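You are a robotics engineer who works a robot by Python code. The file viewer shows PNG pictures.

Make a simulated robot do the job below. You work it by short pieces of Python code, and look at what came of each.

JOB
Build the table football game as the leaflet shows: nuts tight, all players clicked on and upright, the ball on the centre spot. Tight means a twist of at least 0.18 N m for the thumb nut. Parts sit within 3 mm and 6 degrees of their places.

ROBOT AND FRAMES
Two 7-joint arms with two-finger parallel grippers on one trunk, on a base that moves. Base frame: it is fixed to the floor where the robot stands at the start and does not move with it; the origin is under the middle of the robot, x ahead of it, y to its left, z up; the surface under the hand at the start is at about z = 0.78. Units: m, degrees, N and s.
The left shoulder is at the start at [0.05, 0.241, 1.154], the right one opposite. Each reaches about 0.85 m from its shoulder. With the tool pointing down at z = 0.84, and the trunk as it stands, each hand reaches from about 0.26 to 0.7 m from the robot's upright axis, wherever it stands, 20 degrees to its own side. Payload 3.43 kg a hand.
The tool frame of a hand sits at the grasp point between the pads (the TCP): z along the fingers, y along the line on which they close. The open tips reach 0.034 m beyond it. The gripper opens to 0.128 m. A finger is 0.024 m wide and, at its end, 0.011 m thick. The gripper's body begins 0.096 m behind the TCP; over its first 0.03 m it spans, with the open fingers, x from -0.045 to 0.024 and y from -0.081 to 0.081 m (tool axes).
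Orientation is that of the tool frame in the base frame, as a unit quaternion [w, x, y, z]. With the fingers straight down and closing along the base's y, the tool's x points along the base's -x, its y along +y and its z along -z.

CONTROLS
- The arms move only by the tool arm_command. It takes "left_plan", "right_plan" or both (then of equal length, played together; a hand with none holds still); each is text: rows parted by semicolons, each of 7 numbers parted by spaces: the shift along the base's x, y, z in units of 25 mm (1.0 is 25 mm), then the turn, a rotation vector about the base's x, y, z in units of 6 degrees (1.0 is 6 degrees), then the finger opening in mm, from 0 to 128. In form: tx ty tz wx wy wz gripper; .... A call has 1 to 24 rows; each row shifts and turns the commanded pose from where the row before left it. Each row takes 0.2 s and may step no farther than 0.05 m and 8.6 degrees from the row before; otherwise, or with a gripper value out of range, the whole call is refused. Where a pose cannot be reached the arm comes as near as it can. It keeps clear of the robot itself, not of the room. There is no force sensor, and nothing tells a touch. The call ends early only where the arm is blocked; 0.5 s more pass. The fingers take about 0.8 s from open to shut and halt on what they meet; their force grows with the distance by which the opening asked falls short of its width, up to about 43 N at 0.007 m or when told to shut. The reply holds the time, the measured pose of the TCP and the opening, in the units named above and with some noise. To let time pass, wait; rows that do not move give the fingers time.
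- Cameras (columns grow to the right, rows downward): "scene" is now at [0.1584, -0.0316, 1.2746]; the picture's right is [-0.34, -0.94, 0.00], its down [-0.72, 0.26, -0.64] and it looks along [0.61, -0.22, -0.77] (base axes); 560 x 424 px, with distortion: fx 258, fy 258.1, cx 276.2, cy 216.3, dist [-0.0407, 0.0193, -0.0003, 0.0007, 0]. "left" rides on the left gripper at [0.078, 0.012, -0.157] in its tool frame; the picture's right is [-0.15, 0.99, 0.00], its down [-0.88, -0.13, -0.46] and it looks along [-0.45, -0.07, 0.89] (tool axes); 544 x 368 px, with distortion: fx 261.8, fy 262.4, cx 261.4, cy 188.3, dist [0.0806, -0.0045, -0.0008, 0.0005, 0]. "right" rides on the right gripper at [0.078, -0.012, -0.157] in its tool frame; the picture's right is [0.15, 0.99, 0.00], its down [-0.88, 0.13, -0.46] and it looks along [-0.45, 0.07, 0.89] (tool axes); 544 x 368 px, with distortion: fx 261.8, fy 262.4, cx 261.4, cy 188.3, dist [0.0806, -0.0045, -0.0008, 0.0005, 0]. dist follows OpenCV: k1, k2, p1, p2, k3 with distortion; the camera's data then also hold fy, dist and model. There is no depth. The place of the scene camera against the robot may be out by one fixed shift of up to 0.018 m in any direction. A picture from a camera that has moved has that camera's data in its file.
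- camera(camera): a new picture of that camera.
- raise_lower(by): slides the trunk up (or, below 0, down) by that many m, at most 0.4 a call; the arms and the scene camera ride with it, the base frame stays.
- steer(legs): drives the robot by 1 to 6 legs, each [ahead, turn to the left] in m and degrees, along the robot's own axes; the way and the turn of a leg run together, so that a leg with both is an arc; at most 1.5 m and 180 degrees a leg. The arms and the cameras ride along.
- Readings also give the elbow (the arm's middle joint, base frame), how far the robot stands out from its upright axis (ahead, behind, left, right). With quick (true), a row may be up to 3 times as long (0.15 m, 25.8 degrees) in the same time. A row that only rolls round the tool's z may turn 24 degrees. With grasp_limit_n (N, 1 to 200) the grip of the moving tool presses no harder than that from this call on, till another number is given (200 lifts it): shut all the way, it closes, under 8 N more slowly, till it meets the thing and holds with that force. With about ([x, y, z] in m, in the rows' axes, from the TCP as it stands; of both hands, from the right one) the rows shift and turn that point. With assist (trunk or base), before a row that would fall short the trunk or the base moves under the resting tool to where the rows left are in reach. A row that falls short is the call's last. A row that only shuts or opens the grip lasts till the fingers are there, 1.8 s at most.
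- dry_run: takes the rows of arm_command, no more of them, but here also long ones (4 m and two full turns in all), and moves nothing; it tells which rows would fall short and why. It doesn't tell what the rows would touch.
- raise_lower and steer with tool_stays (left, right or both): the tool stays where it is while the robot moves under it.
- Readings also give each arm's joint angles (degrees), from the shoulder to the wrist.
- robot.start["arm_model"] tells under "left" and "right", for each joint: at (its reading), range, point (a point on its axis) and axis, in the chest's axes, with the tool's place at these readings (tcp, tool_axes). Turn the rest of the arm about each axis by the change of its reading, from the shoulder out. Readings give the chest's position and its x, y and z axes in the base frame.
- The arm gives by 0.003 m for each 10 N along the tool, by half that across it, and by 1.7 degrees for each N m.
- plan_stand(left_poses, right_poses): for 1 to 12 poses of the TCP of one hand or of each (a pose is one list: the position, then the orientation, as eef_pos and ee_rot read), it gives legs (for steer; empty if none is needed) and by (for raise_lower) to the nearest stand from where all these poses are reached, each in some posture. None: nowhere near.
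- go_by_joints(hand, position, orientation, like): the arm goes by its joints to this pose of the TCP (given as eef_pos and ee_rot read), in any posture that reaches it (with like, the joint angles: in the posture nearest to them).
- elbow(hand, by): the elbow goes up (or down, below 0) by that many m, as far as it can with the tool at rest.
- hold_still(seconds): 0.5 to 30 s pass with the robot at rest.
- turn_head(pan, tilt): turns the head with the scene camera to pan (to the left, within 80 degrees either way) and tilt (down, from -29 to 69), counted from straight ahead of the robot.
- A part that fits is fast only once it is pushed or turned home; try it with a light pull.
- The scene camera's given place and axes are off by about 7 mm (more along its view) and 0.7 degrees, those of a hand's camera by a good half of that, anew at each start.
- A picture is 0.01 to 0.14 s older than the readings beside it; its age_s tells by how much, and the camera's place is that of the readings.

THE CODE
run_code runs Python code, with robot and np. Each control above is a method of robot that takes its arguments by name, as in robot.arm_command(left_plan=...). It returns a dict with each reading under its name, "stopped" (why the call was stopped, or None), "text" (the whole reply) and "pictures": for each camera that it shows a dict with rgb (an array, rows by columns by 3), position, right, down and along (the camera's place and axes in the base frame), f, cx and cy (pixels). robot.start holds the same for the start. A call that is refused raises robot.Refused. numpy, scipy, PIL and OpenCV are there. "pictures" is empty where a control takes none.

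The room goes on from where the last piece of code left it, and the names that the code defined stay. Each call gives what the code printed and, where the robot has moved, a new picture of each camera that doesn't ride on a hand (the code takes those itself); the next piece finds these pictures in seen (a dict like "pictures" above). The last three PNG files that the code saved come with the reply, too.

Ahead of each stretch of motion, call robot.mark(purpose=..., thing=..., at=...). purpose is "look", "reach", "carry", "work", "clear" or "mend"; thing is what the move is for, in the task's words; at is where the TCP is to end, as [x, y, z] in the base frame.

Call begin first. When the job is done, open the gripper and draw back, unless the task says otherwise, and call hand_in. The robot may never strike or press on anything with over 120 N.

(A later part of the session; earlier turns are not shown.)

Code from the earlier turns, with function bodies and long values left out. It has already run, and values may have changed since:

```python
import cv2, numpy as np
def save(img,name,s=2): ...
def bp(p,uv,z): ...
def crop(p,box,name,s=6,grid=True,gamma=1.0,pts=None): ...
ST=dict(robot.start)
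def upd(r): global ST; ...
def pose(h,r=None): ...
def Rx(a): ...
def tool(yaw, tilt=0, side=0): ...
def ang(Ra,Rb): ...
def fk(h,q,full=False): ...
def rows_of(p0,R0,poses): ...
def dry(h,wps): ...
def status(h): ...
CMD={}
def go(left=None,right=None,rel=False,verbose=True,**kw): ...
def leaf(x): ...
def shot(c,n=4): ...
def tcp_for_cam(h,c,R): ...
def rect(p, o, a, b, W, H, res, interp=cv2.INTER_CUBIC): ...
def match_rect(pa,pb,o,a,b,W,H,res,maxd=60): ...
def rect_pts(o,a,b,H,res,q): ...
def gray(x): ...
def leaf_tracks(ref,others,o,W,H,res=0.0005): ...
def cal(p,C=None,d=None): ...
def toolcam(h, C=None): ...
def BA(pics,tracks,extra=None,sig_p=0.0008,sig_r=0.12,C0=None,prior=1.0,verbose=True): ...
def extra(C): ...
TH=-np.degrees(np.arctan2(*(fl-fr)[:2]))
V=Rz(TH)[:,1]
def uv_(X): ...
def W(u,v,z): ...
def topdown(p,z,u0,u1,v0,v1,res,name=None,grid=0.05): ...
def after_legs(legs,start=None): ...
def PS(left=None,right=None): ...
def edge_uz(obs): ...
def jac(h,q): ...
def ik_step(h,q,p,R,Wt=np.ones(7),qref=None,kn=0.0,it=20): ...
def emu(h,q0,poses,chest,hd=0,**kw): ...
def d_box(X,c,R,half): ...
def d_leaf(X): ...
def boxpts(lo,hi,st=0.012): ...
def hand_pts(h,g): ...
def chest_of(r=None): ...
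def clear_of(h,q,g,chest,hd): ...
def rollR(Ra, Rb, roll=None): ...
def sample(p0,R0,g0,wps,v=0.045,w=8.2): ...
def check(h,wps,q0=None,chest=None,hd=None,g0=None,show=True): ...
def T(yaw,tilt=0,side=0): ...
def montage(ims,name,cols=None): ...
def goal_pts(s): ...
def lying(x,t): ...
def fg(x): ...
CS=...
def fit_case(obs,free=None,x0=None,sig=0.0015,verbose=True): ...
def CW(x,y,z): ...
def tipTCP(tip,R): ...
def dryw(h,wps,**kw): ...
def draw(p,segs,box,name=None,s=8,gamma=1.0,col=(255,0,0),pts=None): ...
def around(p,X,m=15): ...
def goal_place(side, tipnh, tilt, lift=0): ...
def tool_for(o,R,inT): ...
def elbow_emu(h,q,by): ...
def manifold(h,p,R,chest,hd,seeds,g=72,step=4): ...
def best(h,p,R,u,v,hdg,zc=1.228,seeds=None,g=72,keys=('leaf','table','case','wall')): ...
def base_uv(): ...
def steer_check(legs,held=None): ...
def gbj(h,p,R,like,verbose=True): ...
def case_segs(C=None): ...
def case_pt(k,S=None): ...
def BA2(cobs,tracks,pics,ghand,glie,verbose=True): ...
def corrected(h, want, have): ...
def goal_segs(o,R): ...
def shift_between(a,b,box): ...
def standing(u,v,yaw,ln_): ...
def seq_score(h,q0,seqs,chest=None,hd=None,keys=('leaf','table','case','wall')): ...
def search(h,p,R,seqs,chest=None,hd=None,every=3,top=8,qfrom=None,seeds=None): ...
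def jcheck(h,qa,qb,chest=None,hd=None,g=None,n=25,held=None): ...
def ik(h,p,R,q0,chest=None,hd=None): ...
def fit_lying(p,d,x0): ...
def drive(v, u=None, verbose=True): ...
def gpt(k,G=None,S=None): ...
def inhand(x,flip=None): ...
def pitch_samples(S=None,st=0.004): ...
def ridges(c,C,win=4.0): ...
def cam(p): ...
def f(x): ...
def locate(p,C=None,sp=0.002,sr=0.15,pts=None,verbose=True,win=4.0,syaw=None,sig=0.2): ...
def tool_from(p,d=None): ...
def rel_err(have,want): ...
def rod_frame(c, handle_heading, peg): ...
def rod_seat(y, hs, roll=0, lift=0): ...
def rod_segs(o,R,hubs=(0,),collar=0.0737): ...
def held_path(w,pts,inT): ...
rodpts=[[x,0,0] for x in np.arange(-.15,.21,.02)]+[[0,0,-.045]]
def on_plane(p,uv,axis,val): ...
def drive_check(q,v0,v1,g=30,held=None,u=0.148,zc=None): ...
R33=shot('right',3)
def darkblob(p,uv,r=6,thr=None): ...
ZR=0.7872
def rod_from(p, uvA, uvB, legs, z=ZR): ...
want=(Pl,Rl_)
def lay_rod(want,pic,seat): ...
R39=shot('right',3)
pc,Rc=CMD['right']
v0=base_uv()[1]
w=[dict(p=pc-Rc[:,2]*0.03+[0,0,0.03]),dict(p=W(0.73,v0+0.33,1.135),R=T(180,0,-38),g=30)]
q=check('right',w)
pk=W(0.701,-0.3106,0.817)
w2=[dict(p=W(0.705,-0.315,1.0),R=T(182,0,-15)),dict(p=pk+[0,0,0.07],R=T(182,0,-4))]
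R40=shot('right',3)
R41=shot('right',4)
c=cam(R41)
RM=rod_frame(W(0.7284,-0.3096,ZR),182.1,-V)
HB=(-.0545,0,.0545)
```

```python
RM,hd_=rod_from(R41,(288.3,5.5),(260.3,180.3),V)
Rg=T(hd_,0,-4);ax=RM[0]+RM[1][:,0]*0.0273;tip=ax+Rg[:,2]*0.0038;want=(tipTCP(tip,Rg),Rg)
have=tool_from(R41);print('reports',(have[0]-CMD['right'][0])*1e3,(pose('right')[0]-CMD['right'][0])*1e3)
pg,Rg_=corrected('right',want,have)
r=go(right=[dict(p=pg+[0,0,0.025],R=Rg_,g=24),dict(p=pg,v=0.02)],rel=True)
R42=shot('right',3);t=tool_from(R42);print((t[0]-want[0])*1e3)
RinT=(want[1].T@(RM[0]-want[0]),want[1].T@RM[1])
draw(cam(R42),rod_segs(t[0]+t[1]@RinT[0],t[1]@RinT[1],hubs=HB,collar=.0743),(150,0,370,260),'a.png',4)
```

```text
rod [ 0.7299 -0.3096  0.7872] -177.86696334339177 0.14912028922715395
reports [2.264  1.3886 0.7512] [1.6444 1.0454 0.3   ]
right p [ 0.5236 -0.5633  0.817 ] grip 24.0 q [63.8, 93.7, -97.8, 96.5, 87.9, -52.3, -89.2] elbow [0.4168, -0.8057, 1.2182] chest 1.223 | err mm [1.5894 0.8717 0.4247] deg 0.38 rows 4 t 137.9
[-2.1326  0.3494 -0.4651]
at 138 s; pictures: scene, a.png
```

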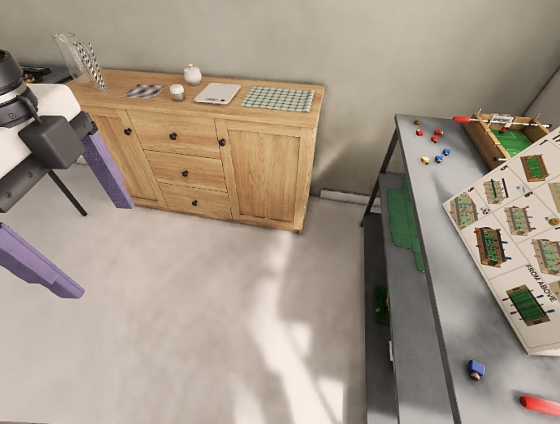

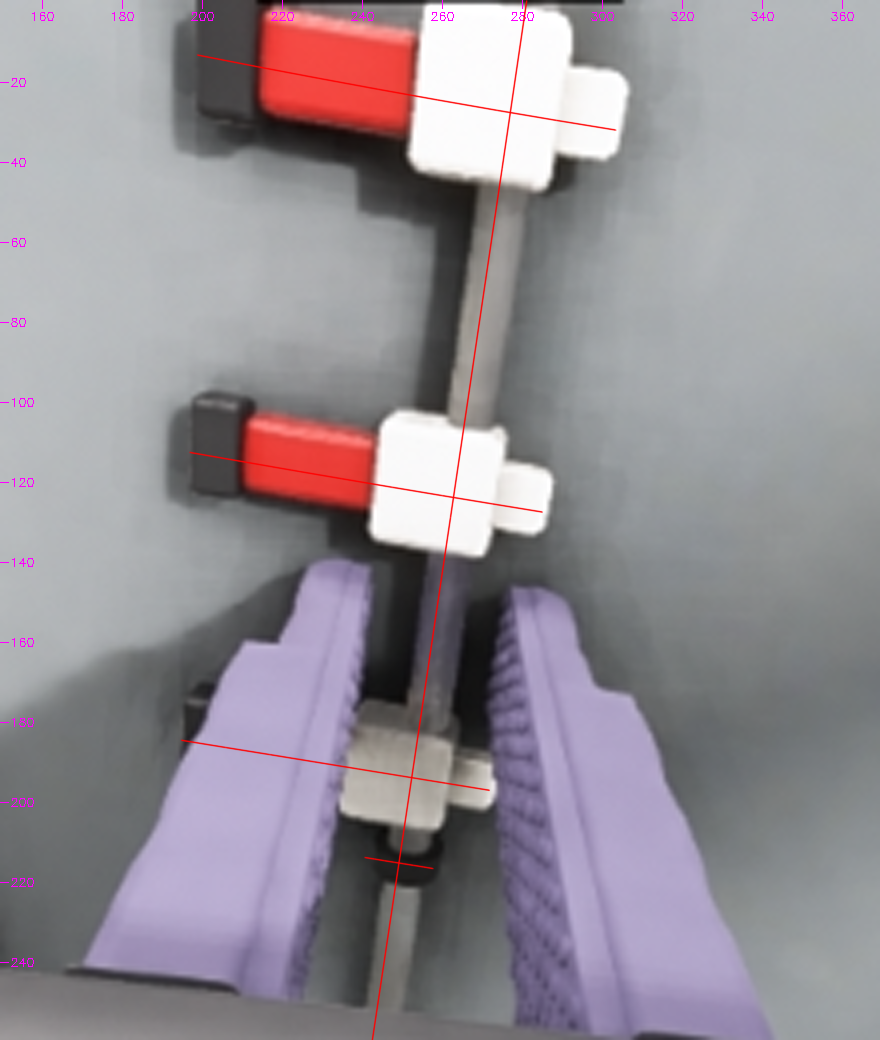

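```python
r=go(right=[dict(g=0,n=1,gnow=True)],rel=True,grasp_limit_n=35)
Pl,Rl_=tool_for(*rod_seat(-CS['n1'],-1,-75),RinT);print(uv_(Pl),uv_(Rl_[:,2]))
rodpts3=rodpts+[[x,0,-.045] for x in HB];held=np.array(rodpts3)@RinT[1].T+RinT[0]
wl=[dict(p=pg+[0,0,0.08]),dict(p=W(0.71,-0.335,1.05),R=T(181,0,-22)),dict(p=W(0.72,-0.30,1.15),R=T(181,0,-38))]
q=check('right',wl,g0=8);held_path(wl,rodpts3,RinT);drive_check(q,-0.625,0.15,8,held)
for vv in(0.05,0.12,0.2): check('right',[dict(p=Pl+[0,0,0.07],R=Rl_),dict(p=Pl)],q0=q,chest=W(0.145,vv,1.226),g0=8)
```

```text
right p [ 0.5237 -0.5631  0.8175] grip 6.8 q [63.8, 93.8, -97.7, 96.6, 87.8, -52.2, -89.1] elbow [0.4168, -0.8057, 1.2182] chest 1.223 | err mm [1.6894 1.0717 0.9247] deg 0.12 rows 1 t 139.0
[0.7929 0.476  0.8752] [ 0.0062 -0.1907 -0.9816]
right rows 9 max err 0.0000 q end [  87.  122.  -67.  111.  106.  -71. -100.] elbow [ 0.659 -0.723  1.239] limit margin [83. 25. 51. 29. 58. 44. 72.]
   min clearance {'leaf': '0.034@0', 'table': '0.150@0', 'case': '0.568@0', 'wall': '0.328@8', 'fleaf': '0.086@0', 'ftable': '0.024@0'}
held to case box [0.588 0.589 0.592 0.599 0.61  0.62  0.623 0.627 0.631] leaf 0.056
   drive {'leaf': 0.13, 'table': 0.38, 'case': 0.308, 'wall': 0.326, 'fleaf': 0.068, 'ftable': 0.332, 'heldleaf': 0.081, 'heldcase': 0.251}
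right rows 9 max err 0.0000 q end [  68.   58.  -71.   32.   79.  -89. -119.] elbow [0.639 0.268 1.162] limit margin [86. 29. 76. 30. 60. 19. 53.]
   min clearance {'leaf': '0.068@8', 'table': '0.175@8', 'case': '0.083@8', 'wall': '0.258@8', 'fleaf': '0.192@0', 'ftable': '0.058@8'}
right rows 9 max err 0.0000 q end [  61.   76.  -76.   59.   87.  -85. -109.] elbow [0.683 0.252 1.185] limit margin [85. 28. 71. 35. 60. 23. 63.]
   min clearance {'leaf': '0.086@8', 'table': '0.175@8', 'case': '0.083@8', 'wall': '0.258@8', 'fleaf': '0.241@1', 'ftable': '0.058@8'}
right rows 9 max err 0.0000 q end [  61.   91.  -84.   77.   93.  -78. -107.] elbow [0.697 0.26  1.221] limit margin [85. 27. 63. 34. 59. 28. 65.]
   min clearance {'leaf': '0.120@8', 'table': '0.175@8', 'case': '0.083@8', 'wall': '0.258@8', 'fleaf': '0.272@8', 'ftable': '0.058@8'}
at 139 s; pictures: scene
```

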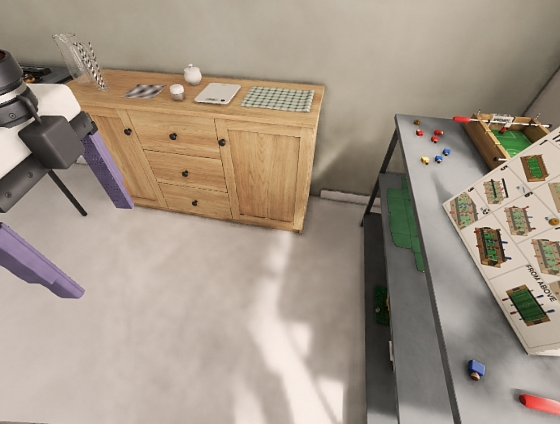

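```python
import inspect
print(wl, Pl, Rl_, base_uv())
```

```text
[{'p': array([ 0.522 , -0.5642,  0.8966])}, {'p': array([ 0.5223, -0.5861,  1.05  ]), 'R': array([[ 0.9269, -0.3479,  0.1406],
       [-0.3752, -0.8594,  0.3472],
       [ 0.    , -0.3746, -0.9272]])}, {'p': array([ 0.5452, -0.5578,  1.15  ]), 'R': array([[ 0.9269, -0.2957,  0.231 ],
       [-0.3752, -0.7304,  0.5707],
       [ 0.    , -0.6157, -0.788 ]])}] [0.916  0.1278 0.8752] [[ 0.9325 -0.3545 -0.0689]
 [-0.3611 -0.9154 -0.1779]
 [ 0.      0.1908 -0.9816]] (np.float64(0.14469736942642125), np.float64(-0.6231718633579936), np.float64(89.66341180308801))
at 139 s; pictures: none, as the robot has not moved
```

```python
robot.mark(purpose='carry',thing='red midfield rod',at=[float(x) for x in Pl])
go(right=wl,rel=True)
p=shot('right');save(p['rgb'],'r.png') if False else None
from PIL import Image
Image.fromarray(p['rgb']).resize((1088,736),Image.LANCZOS).save('r.png')
q=ST['right_joint angles'];print(np.round(q))
X=np.array(rodpts3)@RinT[1].T+RinT[0]
drive_check(q,-0.623,0.14,g=7,held=X)
```

```text
right p [ 0.547  -0.5573  1.1513] grip 6.8 q [87.0, 121.1, -66.3, 110.5, 105.9, -71.7, -100.2] elbow [0.3258, -0.9221, 1.2363] chest 1.219 | err mm [1.8116 0.5258 1.3   ] deg 0.18 rows 9 t 141.4
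[  87.  121.  -66.  110.  106.  -72. -100.]
   drive {'leaf': 0.127, 'table': 0.377, 'case': 0.309, 'wall': 0.324, 'fleaf': 0.068, 'ftable': 0.333, 'heldleaf': 0.081, 'heldcase': 0.251}
at 141 s; pictures: scene, r.png
```

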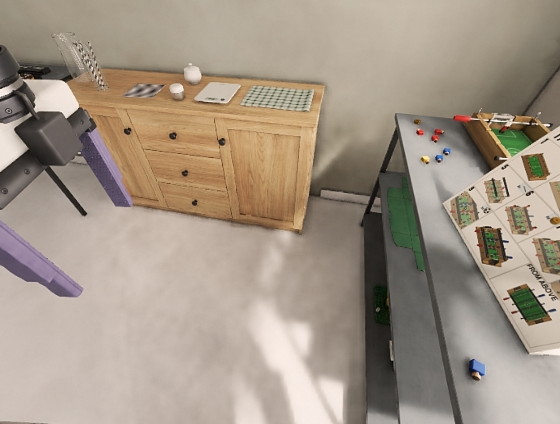

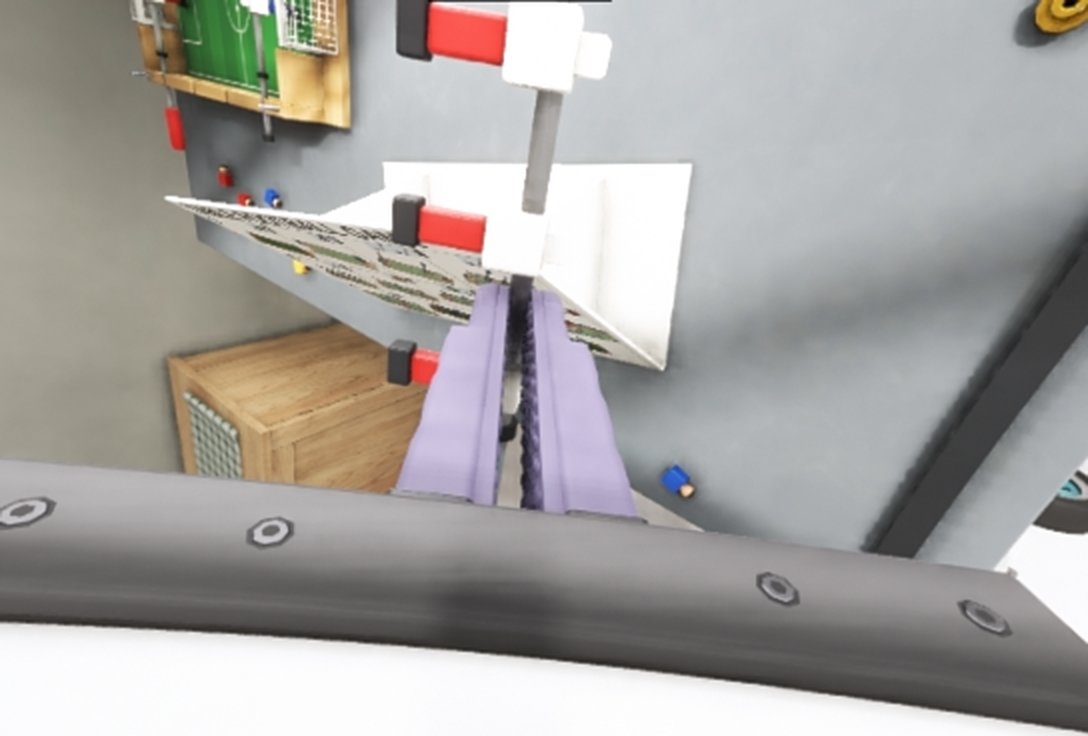

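```python
drive(0.13)
w=[dict(p=Pl+[0,0,0.09],R=Rl_),dict(p=Pl+[0,0,0.035],v=0.025)]
check('right',w);held_path(w,rodpts3,RinT);dryw('right',w)
p=shot('right');Image.fromarray(p['rgb']).resize((1088,736),Image.LANCZOS).save('r.png')
```

```text
drive stopped in leg 1: the robot was blocked (the scanner: something stands in the base's way); the commanded pose is now the measured one [ 0.1476  0.0165 89.6273] t 149.6
right rows 10 max err 0.0020 q end [  78.   45.  -68.   10.   69.  -93. -128.] elbow [0.597 0.292 1.179] limit margin [86. 29. 78.  8. 60. 15. 44.]
   min clearance {'leaf': '0.089@6', 'table': '0.210@9', 'case': '0.118@9', 'wall': '0.258@7', 'fleaf': '0.174@0', 'ftable': '0.094@9'}
held to case box [ 0.236  0.209  0.178  0.148  0.119  0.085  0.053  0.027  0.006 -0.006] leaf 0.170
dry: every row is in reach
at 150 s; pictures: scene, r.png
```

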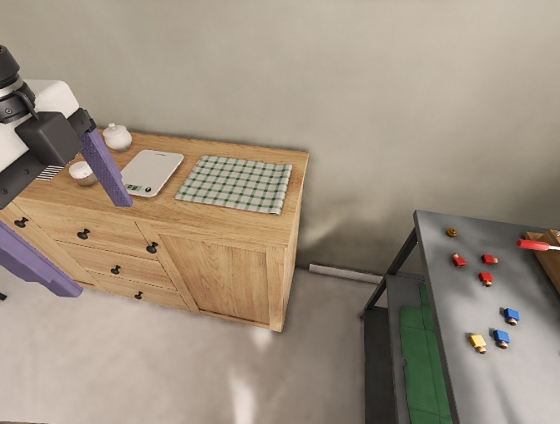

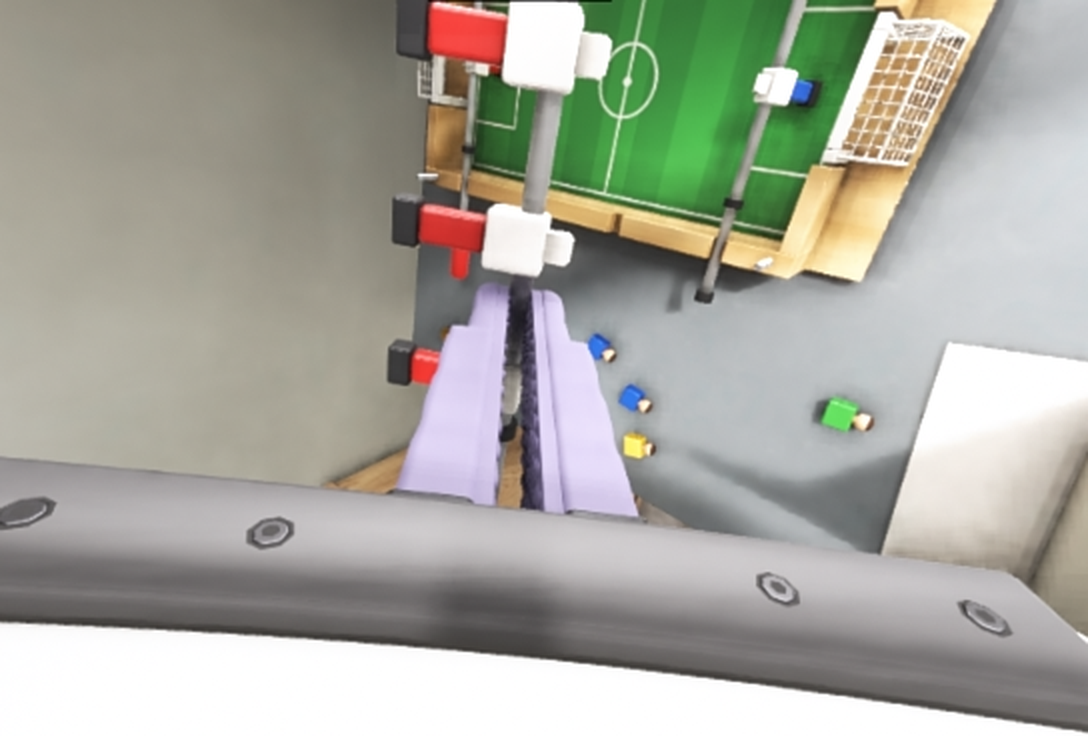

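```python
print(ST['text'])
w2=w+[dict(p=Pl+[0,0,-0.002],v=0.02)]
check('right',w2);dryw('right',w2)
p=shot('scene');Image.fromarray(p['rgb']).resize((1120,848),Image.LANCZOS).save('s.png')
```

```text
t: 149.6
left_eef_pos: [-0.0127, 0.3489, 1.1052]
left_ee_rot: [-0.002, 0.117, 0.993, -0.001]
left_grip_width: 0.1281
left_joint angles: [103.9, 75.6, -77.1, 132.4, 111.1, -106.9, -19.6]
left_elbow: [-0.2921, 0.2992, 1.2463]
right_eef_pos: [0.8002, 0.0288, 1.1508]
right_ee_rot: [-0.321, 0.928, -0.18, 0.062]
right_grip_width: 0.0068
right_joint angles: [87.0, 121.2, -66.3, 110.5, 105.9, -71.6, -100.2]
right_elbow: [0.5789, -0.3334, 1.2363]
trunk travel left (down, up): [-0.391, 0.01]
robot x, y, heading: [0.1438, -0.042, 66.6]
stands out: [0.382, 0.28, 0.6, 0.678]
chest position: [0.1423, -0.0426, 1.2197]
chest axes: [[0.3973, 0.9177, -0.0001], [-0.9177, 0.3973, 0.0001], [0.0001, 0.0, 1.0]]
head pan, tilt: [12.0, 48.0]
stopped in leg 1: the robot was blocked (the scanner: something stands in the base's way); the commanded pose is now the measured one
right rows 12 max err 0.0078 q end [  73.   45.  -63.   11.   66.  -90. -127.] elbow [0.598 0.287 1.159] limit margin [86. 30. 78.  5. 60. 15. 42.]
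   min clearance {'leaf': '0.082@11', 'table': '0.175@11', 'case': '0.082@11', 'wall': '0.258@7', 'fleaf': '0.174@0', 'ftable': '0.058@11'}
dry: right hand would fall short: row 10, 12 (row 10: the arm is stretched; short by 0.017 m and 0.0 degrees; the last pose is in reach with the trunk moved by -0.05 m; with assist the robot looks for a place from which the rows are in reach)
at 150 s; pictures: scene, s.png
```

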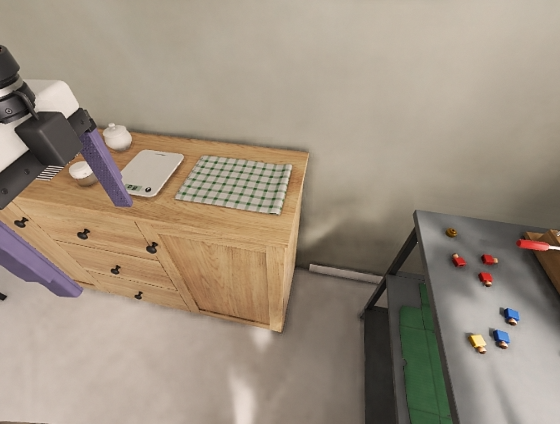

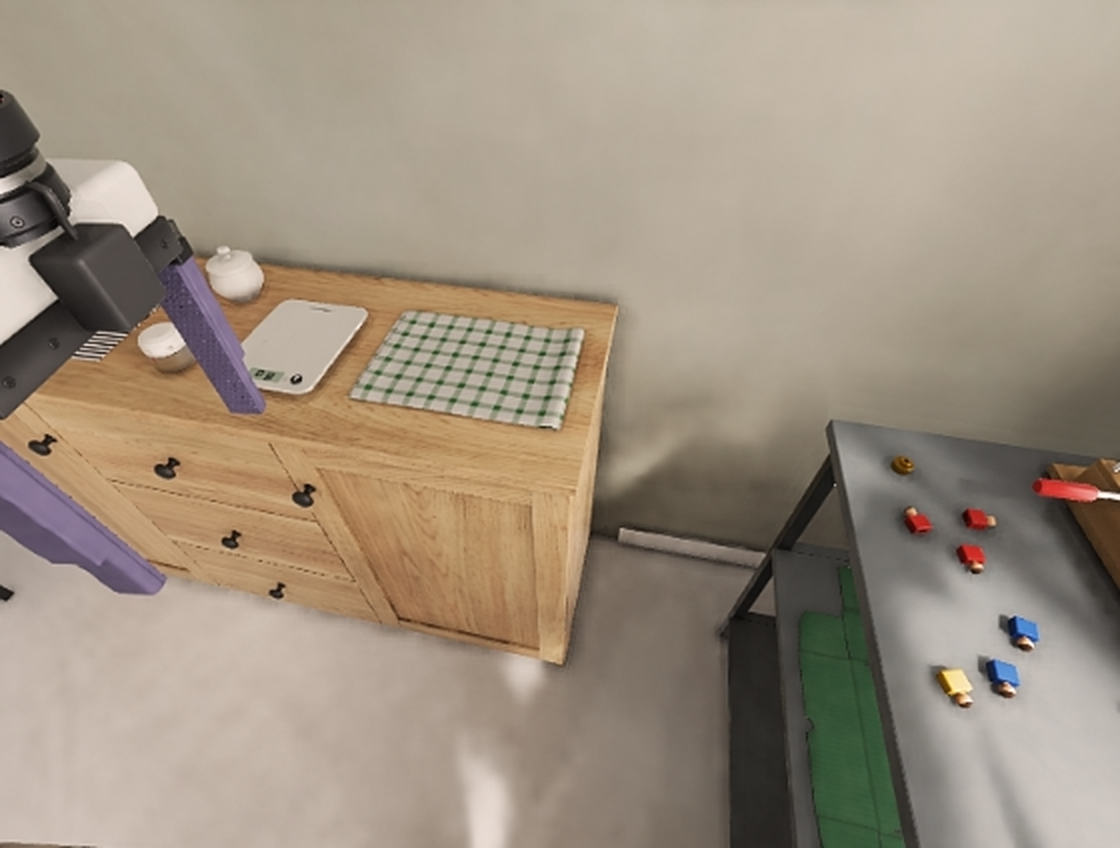

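```python
r=upd(robot.steer(legs=[[0.13,1.2]]));CMD.pop('right',None)
print(r['stopped'],np.round(base_uv(),4),r['t'])
check('right',w2);held_path(w,rodpts3,RinT);dryw('right',w2)
```

```text
None [ 0.1491  0.1449 90.9011] 151.2
right rows 12 max err 0.0000 q end [  59.   84.  -77.   68.   90.  -82. -107.] elbow [0.695 0.252 1.197] limit margin [85. 28. 70. 35. 59. 20. 65.]
   min clearance {'leaf': '0.097@11', 'table': '0.173@11', 'case': '0.081@11', 'wall': '0.258@11', 'fleaf': '0.271@2', 'ftable': '0.057@11'}
held to case box [ 0.236  0.208  0.178  0.148  0.119  0.085  0.053  0.027  0.006 -0.006] leaf 0.254
dry: every row is in reach
at 151 s; pictures: scene
```

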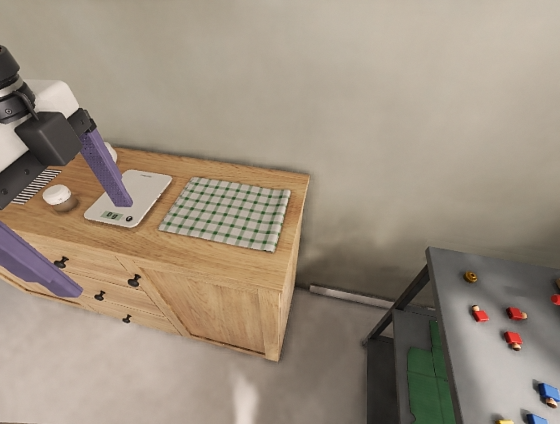

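```python
go(right=w)
p=shot('right',3);locate(p,win=6);want=(Pl,Rl_);rel_err(tool_from(p),want)
c=cal(p);tp,tR=tool_from(p)
o_,R_=tp+tR@RinT[0],tR@RinT[1]
draw(c,case_segs()+rod_segs(o_,R_,HB),(0,0,544,368),'r.png',2.4)
```

```text
right p [0.9154 0.1276 0.9107] grip 6.8 q [58.5, 85.7, -72.0, 70.4, 89.1, -87.1, -106.4] elbow [0.7329, -0.046, 1.214] chest 1.228 | err mm [-0.5871 -0.198   0.5284] deg 0.31 rows 10 t 154.1
locate: n 166 rms 0.13 d mm [0.01 0.44 2.18] deg [ 0.01 -0.31 -0.  ] sd [0.32 0.24 0.09]
have-want (case axes) mm [-0.8   0.2  36.27] deg [ 0.01 -0.4  -0.1 ]
at 154 s; pictures: scene, r.png
```

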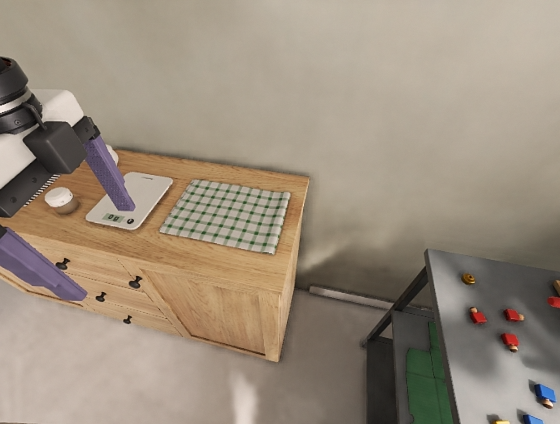

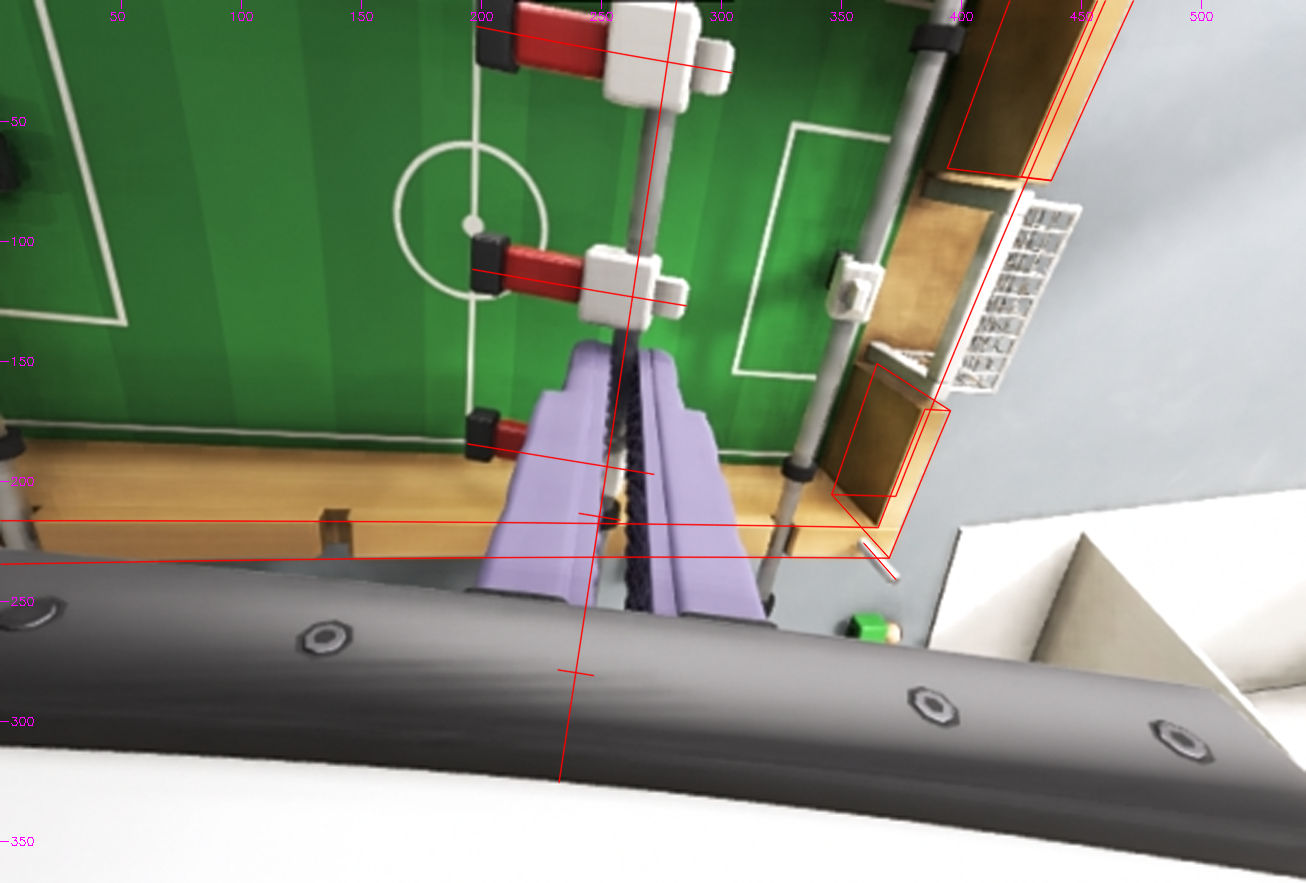

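```python
p=lay_rod(want,p,None)
c=cal(p);tp,tR=tool_from(p)
o_,R_=tp+tR@RinT[0],tR@RinT[1]
draw(c,rod_segs(o_,R_,HB),(0,0,544,368),'r.png',2.4)
```

```text
right p [0.9162 0.1271 0.8741] grip 6.8 q [54.9, 83.1, -73.6, 67.0, 90.2, -82.0, -107.4] elbow [0.7383, -0.0394, 1.2021] chest 1.228 | err mm [-0.4567 -0.223  -0.1022] deg 0.38 rows 4 t 155.3
locate: n 163 rms 0.14 d mm [-1.64  0.55  1.81] deg [-0.02 -0.23 -0.1 ] sd [0.27 0.19 0.09]
have-want (case axes) mm [-0.01  0.24  0.27] deg [-0.05 -0.16 -0.09]
at 155 s; pictures: scene, r.png
```

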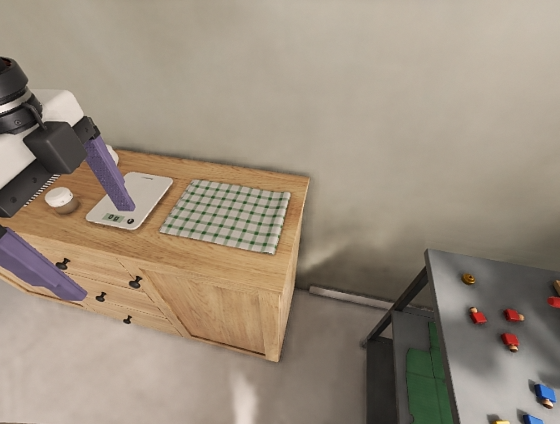

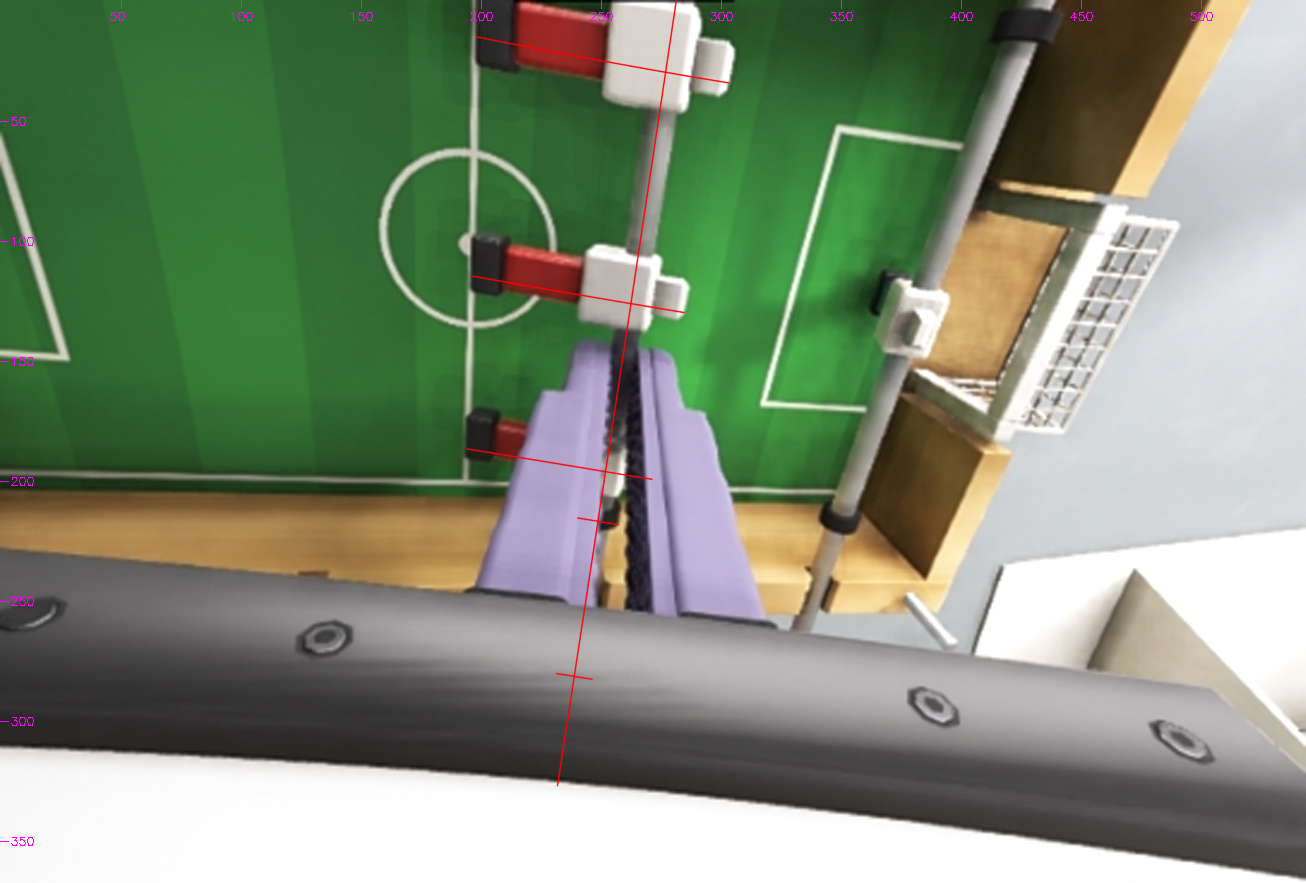

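```python
u0,v0,_=base_uv()
Pn,Rn=CMD['right']
w_rel=[dict(p=Pn+[0,0,-0.001],n=1,blend=0),dict(g=24,n=1,gnow=True)]
Ptr=W(0.72,v0+0.33,1.14);Rtr=T(180,0,-38)
w_up=[dict(p=Pn-Rn[:,2]*0.06),dict(p=Ptr,R=Rtr)]
q1=check('right',w_up,g0=24)
drive_check(q1,v0,-0.55,g=24)
Rg=T(90,0,-12)
for vr in(-0.45,-0.5,-0.55,-0.6):
    ch=W(0.148,vr,1.228)
    tip=W(0.953,-0.329,ZR-0.004);Pg=tipTCP(tip,Rg)
    w=[dict(p=W(0.88,-0.33,1.07),R=T(130,0,-25)),dict(p=Pg-Rg[:,2]*0.09,R=Rg),dict(p=Pg,v=0.03)]
    print(vr);q2=check('right',w,q0=q1,chest=ch,hd=TH+90,g0=24)
```

```text
right rows 9 max err 0.0000 q end [  79.  126.  -66.  113.  108.  -63. -100.] elbow [0.654 0.043 1.268] limit margin [91. 21. 75. 31. 56. 26. 65.]
   min clearance {'leaf': '0.104@0', 'table': '0.195@0', 'case': '0.103@0', 'wall': '0.257@0', 'fleaf': '0.251@6', 'ftable': '0.076@0'}
   drive {'leaf': 0.126, 'table': 0.385, 'case': 0.298, 'wall': 0.326, 'fleaf': 0.053, 'ftable': 0.317}
-0.45
right rows 16 max err 0.0000 q end [  75.  103. -124.   62.  111.  -41.  -46.] elbow [ 0.695 -0.455  1.231] limit margin [92.  7. 23. 31. 53. 51. 73.]
   min clearance {'leaf': '0.127@12', 'table': '0.115@15', 'case': '0.597@0', 'wall': '0.152@15', 'fleaf': '0.050@1', 'ftable': '-0.002@15'}
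-0.5
right rows 16 max err 0.0000 q end [  63.   96. -114.   58.  114.  -42.  -43.] elbow [ 0.699 -0.467  1.227] limit margin [92. 13. 33. 32. 50. 51. 74.]
   min clearance {'leaf': '0.127@12', 'table': '0.115@15', 'case': '0.606@15', 'wall': '0.152@15', 'fleaf': '0.048@1', 'ftable': '-0.002@15'}
-0.55
right rows 16 max err 0.0000 q end [  53.   90. -100.   52.  112.  -46.  -41.] elbow [ 0.699 -0.484  1.212] limit margin [93. 19. 47. 32. 52. 51. 74.]
   min clearance {'leaf': '0.127@12', 'table': '0.115@15', 'case': '0.606@15', 'wall': '0.152@15', 'fleaf': '0.059@0', 'ftable': '-0.002@15'}
-0.6
right rows 16 max err 0.0000 q end [ 47.  82. -85.  43. 105. -53. -40.] elbow [ 0.693 -0.501  1.186] limit margin [93. 21. 62. 32. 57. 51. 75.]
   min clearance {'leaf': '0.127@12', 'table': '0.115@15', 'case': '0.606@15', 'wall': '0.152@15', 'fleaf': '0.086@0', 'ftable': '-0.002@15'}
at 155 s; pictures: none, as the robot has not moved
```

```python
for s in(0,4,7):
  Rg=T(90,0,-s)
  for vr in(-0.46,-0.52):
    ch=W(0.148,vr,1.228)
    tip=W(0.953,-0.329,ZR-0.0035);Pg=tipTCP(tip,Rg)
    w=[dict(p=W(0.88,-0.33,1.07),R=T(130,0,-25)),dict(p=Pg-Rg[:,2]*0.09,R=Rg),dict(p=Pg,v=0.03)]
    print(s,vr);q2=check('right',w,q0=q1,chest=ch,hd=TH+90,g0=22)
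```

```text
0 -0.46
right rows 17 max err 0.0000 q end [  65.   87. -137.   33.  158.  -57.  -75.] elbow [ 0.698 -0.388  1.201] limit margin [92.  8. 10. 31.  6. 47. 74.]
   min clearance {'leaf': '0.141@0', 'table': '0.133@16', 'case': '0.604@0', 'wall': '0.117@16', 'fleaf': '0.050@1', 'ftable': '0.003@16'}
0 -0.52
right rows 17 max err 0.0000 q end [  47.   79. -105.   22.  145.  -64.  -69.] elbow [ 0.689 -0.416  1.169] limit margin [92. 16. 42. 20. 19. 45. 74.]
   min clearance {'leaf': '0.154@16', 'table': '0.133@16', 'case': '0.608@16', 'wall': '0.117@15', 'fleaf': '0.049@0', 'ftable': '0.003@16'}
4 -0.46
right rows 16 max err 0.0000 q end [  73.   94. -131.   45.  137.  -50.  -64.] elbow [ 0.699 -0.42   1.217] limit margin [92.  8. 16. 31. 27. 51. 74.]
   min clearance {'leaf': '0.141@0', 'table': '0.128@15', 'case': '0.604@0', 'wall': '0.128@15', 'fleaf': '0.050@1', 'ftable': '0.002@15'}
4 -0.52
right rows 16 max err 0.0000 q end [  55.   86. -109.   38.  134.  -54.  -60.] elbow [ 0.697 -0.442  1.2  ] limit margin [93. 16. 38. 32. 30. 50. 74.]
   min clearance {'leaf': '0.151@10', 'table': '0.128@15', 'case': '0.607@15', 'wall': '0.128@15', 'fleaf': '0.049@0', 'ftable': '0.002@15'}
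7 -0.46
right rows 16 max err 0.0000 q end [  74.   98. -127.   52.  126.  -47.  -57.] elbow [ 0.699 -0.437  1.224] limit margin [92.  8. 20. 31. 38. 51. 74.]
   min clearance {'leaf': '0.141@0', 'table': '0.123@15', 'case': '0.604@0', 'wall': '0.137@15', 'fleaf': '0.050@1', 'ftable': '0.000@15'}
7 -0.52
right rows 16 max err 0.0000 q end [  58.   90. -109.   46.  126.  -50.  -54.] elbow [ 0.699 -0.456  1.211] limit margin [92. 16. 38. 32. 38. 51. 74.]
   min clearance {'leaf': '0.144@10', 'table': '0.123@15', 'case': '0.607@15', 'wall': '0.137@15', 'fleaf': '0.049@0', 'ftable': '0.000@15'}
at 155 s; pictures: none, as the robot has not moved
```

```python
robot.mark(purpose='clear',thing='red midfield rod',at=[float(x) for x in Ptr])
go(right=w_rel,rel=True)
go(right=w_up,rel=True)
p=shot('right');crop(p,(0,0,544,368),'r.png',2.4)
```

```text
right p [0.9174 0.1272 0.8738] grip 24.2 q [54.9, 82.8, -73.6, 66.4, 90.5, -82.2, -107.9] elbow [0.7358, -0.037, 1.2006] chest 1.228 | err mm [ 0.7433 -0.123   0.5978] deg 0.26 rows 2 t 156.2
right p [0.8488 0.1556 1.1417] grip 24.2 q [84.8, 124.0, -69.4, 113.2, 104.7, -66.5, -98.8] elbow [0.6241, -0.212, 1.2529] chest 1.231 | err mm [ 0.0612 -0.4277  1.7   ] deg 0.28 rows 9 t 159.2
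at 159 s; pictures: scene, r.png
```

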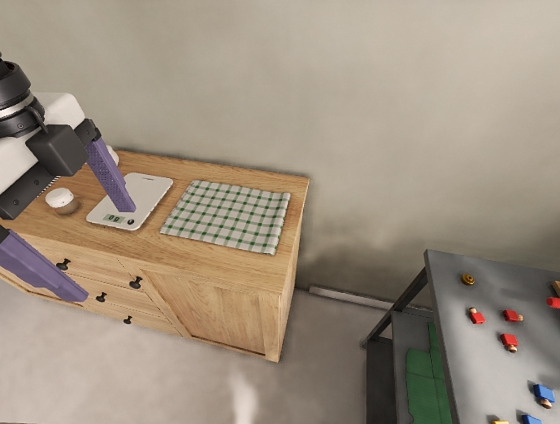

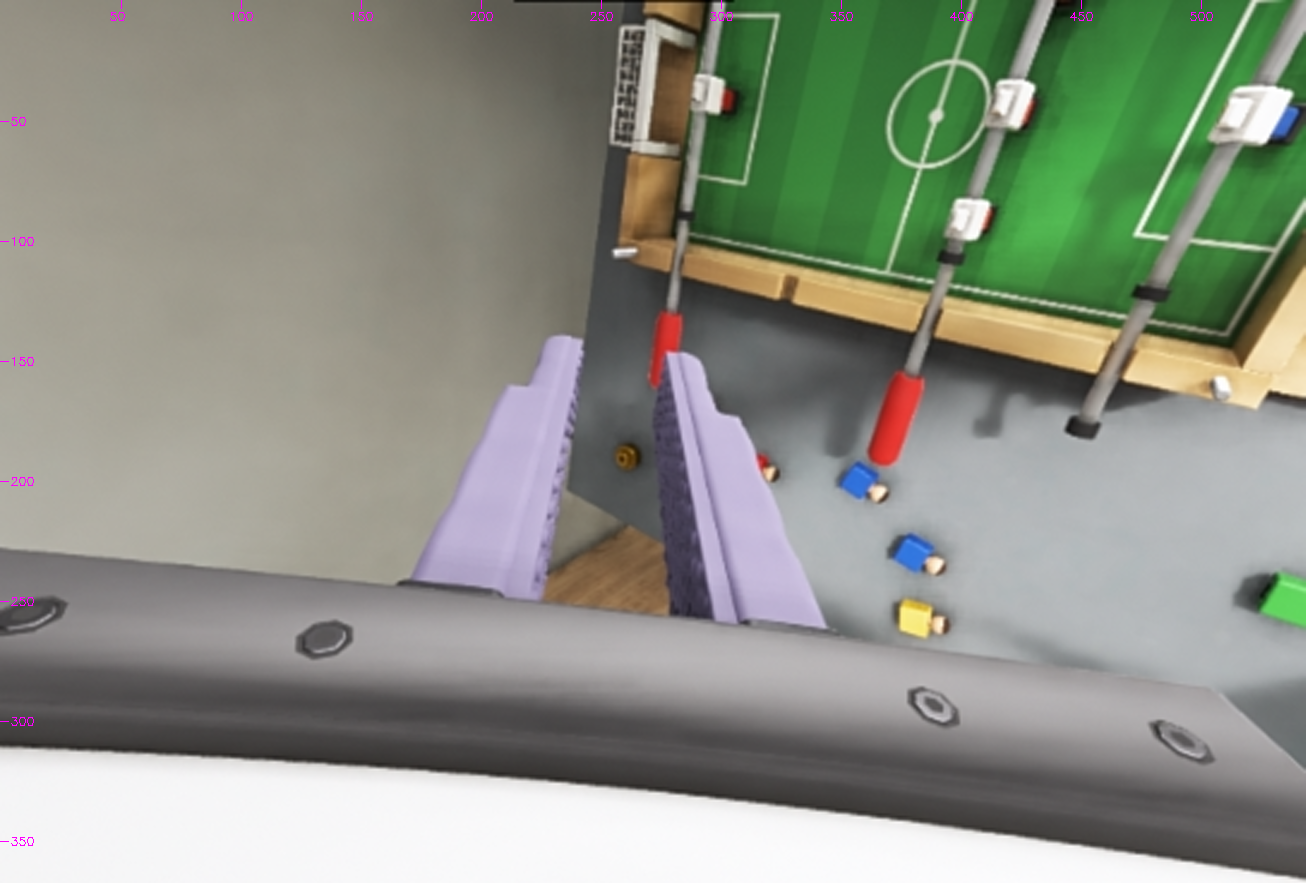

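```python
def drive2(v,u=0.143,hf=90.0,f=0.35):
    # along the lane to (u,v), ending at heading hf; one arc where that is close enough, else two
    u0,v0,h0=base_uv();d=v-v0
    ue=u0-d*np.radians((h0+hf)/2-90)
    if abs(ue-u)<0.003 or abs(d)<0.25: legs=[[float(d),float(hf-h0)]]
    else:
        hm=2*(90+np.degrees((u0-u)/d))-f*h0-(1-f)*hf
        legs=[[float(d*f),float(hm-h0)],[float(d*(1-f)),float(hf-hm)]]
    r=upd(robot.steer(legs=legs))
    for h in('left','right'): CMD.pop(h,None)
    print('drive',np.round(legs,3).tolist(),r['stopped'],np.round(base_uv(),4),'t',r['t']);return r
Rg=T(90,0,-5);tip=W(0.953,-0.329,ZR-0.0035);Pg=tipTCP(tip,Rg)
robot.mark(purpose='reach',thing='blue midfield rod',at=[float(x) for x in Pg])
drive2(-0.5,0.144,90.2)
w=[dict(p=W(0.88,-0.33,1.07),R=T(130,0,-25)),dict(p=Pg-Rg[:,2]*0.09,R=Rg)]
check('right',w+[dict(p=Pg,v=0.03)]);dryw('right',w+[dict(p=Pg,v=0.03)])
p=shot('right');crop(p,(0,0,544,368),'r.png',2.4)
```

```text
drive [[-0.226, -2.215], [-0.419, 1.514]] None [ 0.1442 -0.4962 90.2999] t 163.2
right rows 16 max err 0.0000 q end [  71.   89. -130.   42.  139.  -50.  -63.] elbow [ 0.695 -0.428  1.212] limit margin [86. 14. 17. 31. 25. 47. 75.]
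   min clearance {'leaf': '0.149@10', 'table': '0.126@15', 'case': '0.607@15', 'wall': '0.131@15', 'fleaf': '0.045@1', 'ftable': '0.001@15'}
dry: every row is in reach
at 163 s; pictures: scene, r.png
```

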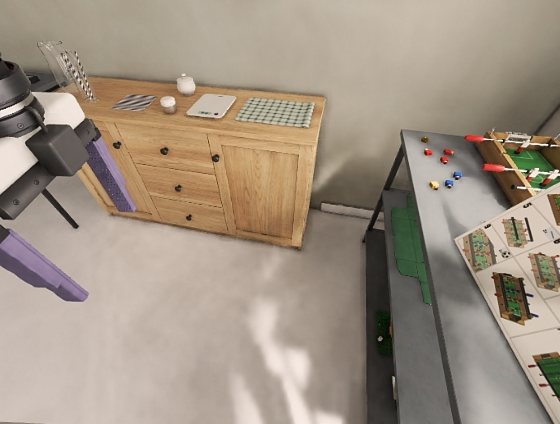

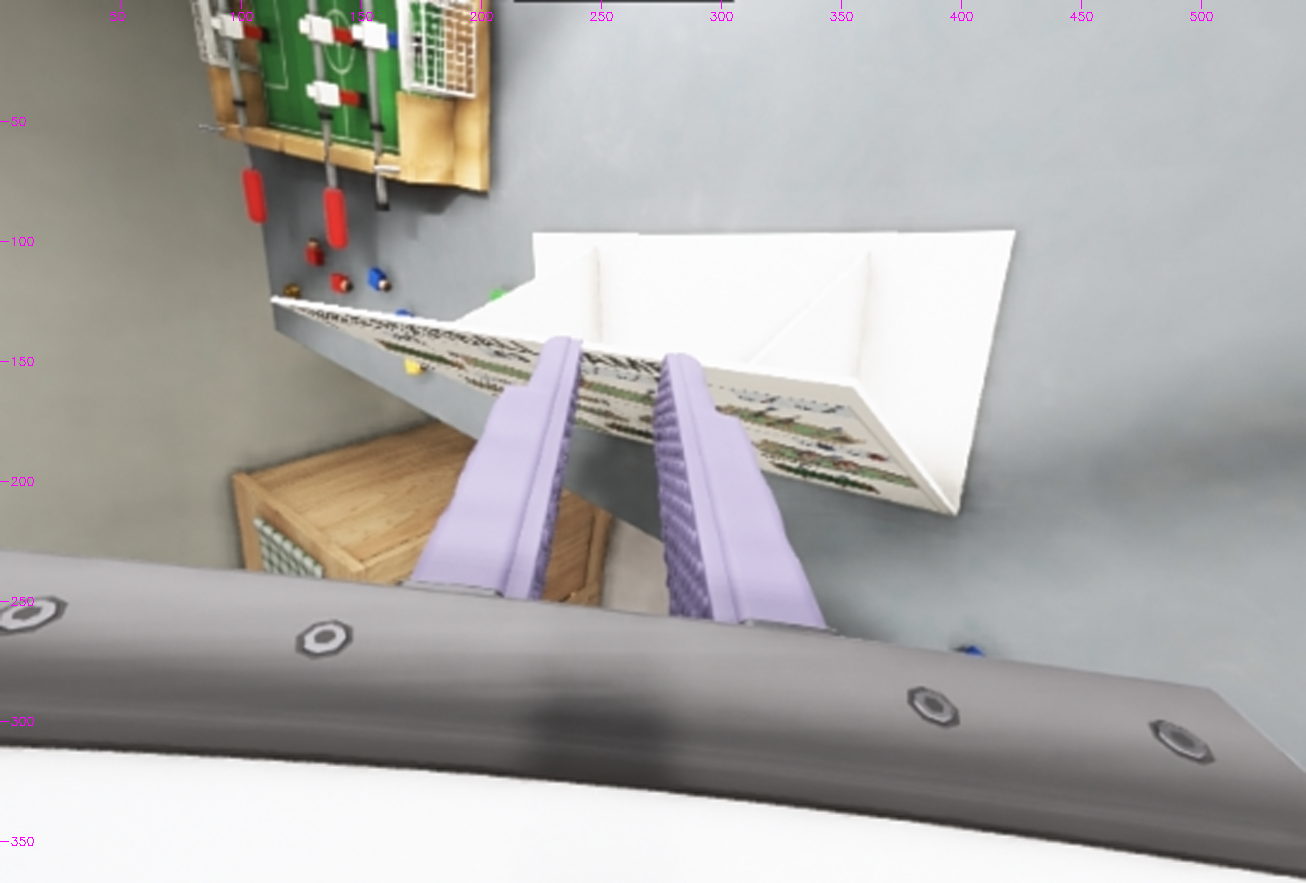

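```python
w=[dict(p=W(0.88,-0.33,1.07),R=T(130,0,-25)),dict(p=Pg-Rg[:,2]*0.10,R=Rg,g=30)]
go(right=w)
pb1=shot('right',5);crop(pb1,(0,0,544,368),'r.png',2.4)
```

```text
right p [ 0.7374 -0.6699  0.9167] grip 29.7 q [72.3, 104.0, -99.0, 57.8, 105.0, -66.5, -48.2] elbow [0.4381, -0.7301, 1.2438] chest 1.232 | err mm [-0.1121  1.2202 -0.4901] deg 0.25 rows 13 t 167.2
at 167 s; pictures: scene, r.png
```

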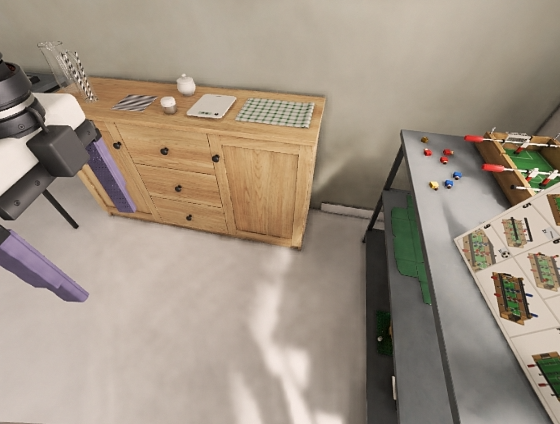

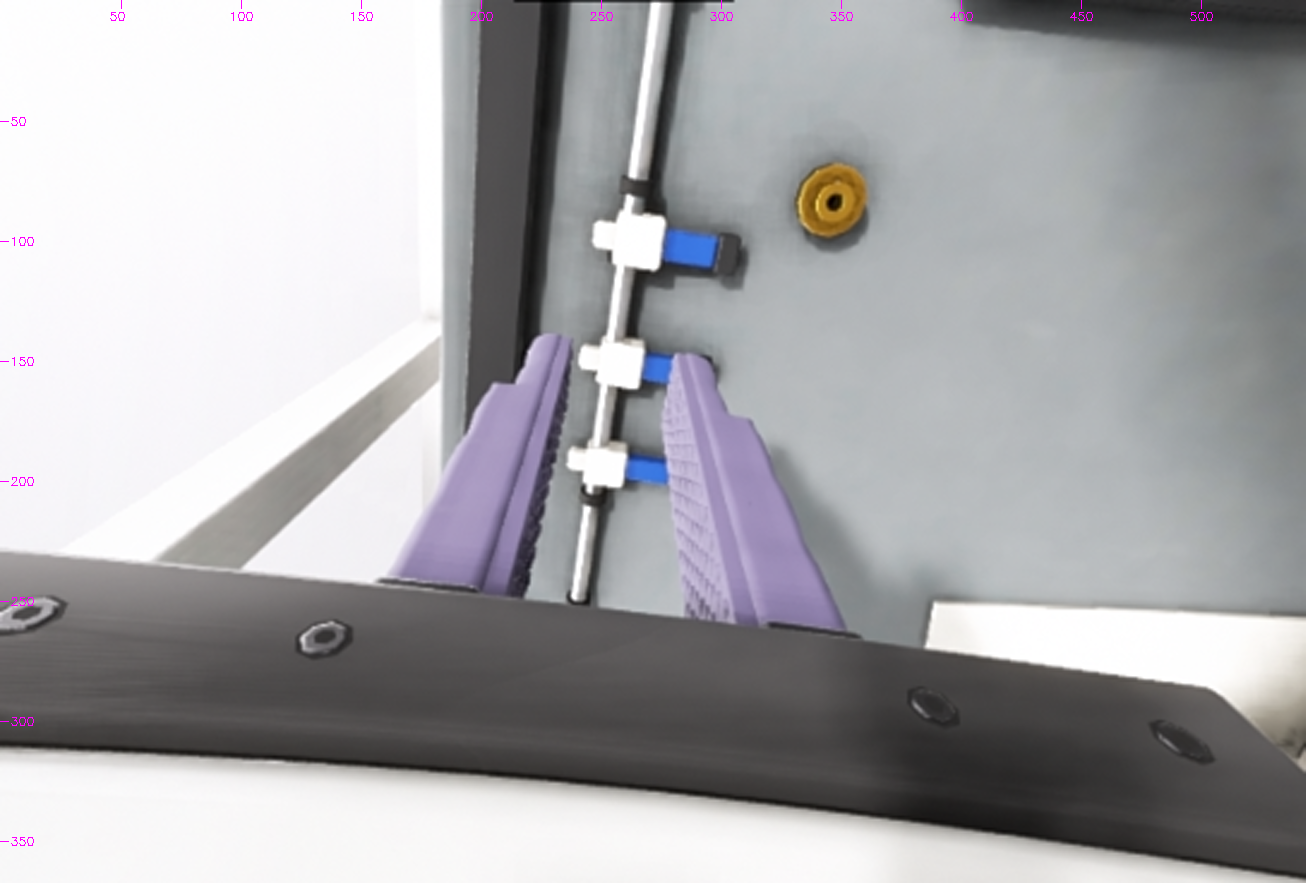

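```python
crop(pb1,(225,55,385,220),'r.png',6)
crop(pb1,(320,55,375,110),'n.png',16,gamma=0.8)
```

```text
at 167 s; pictures: r.png, n.png
```

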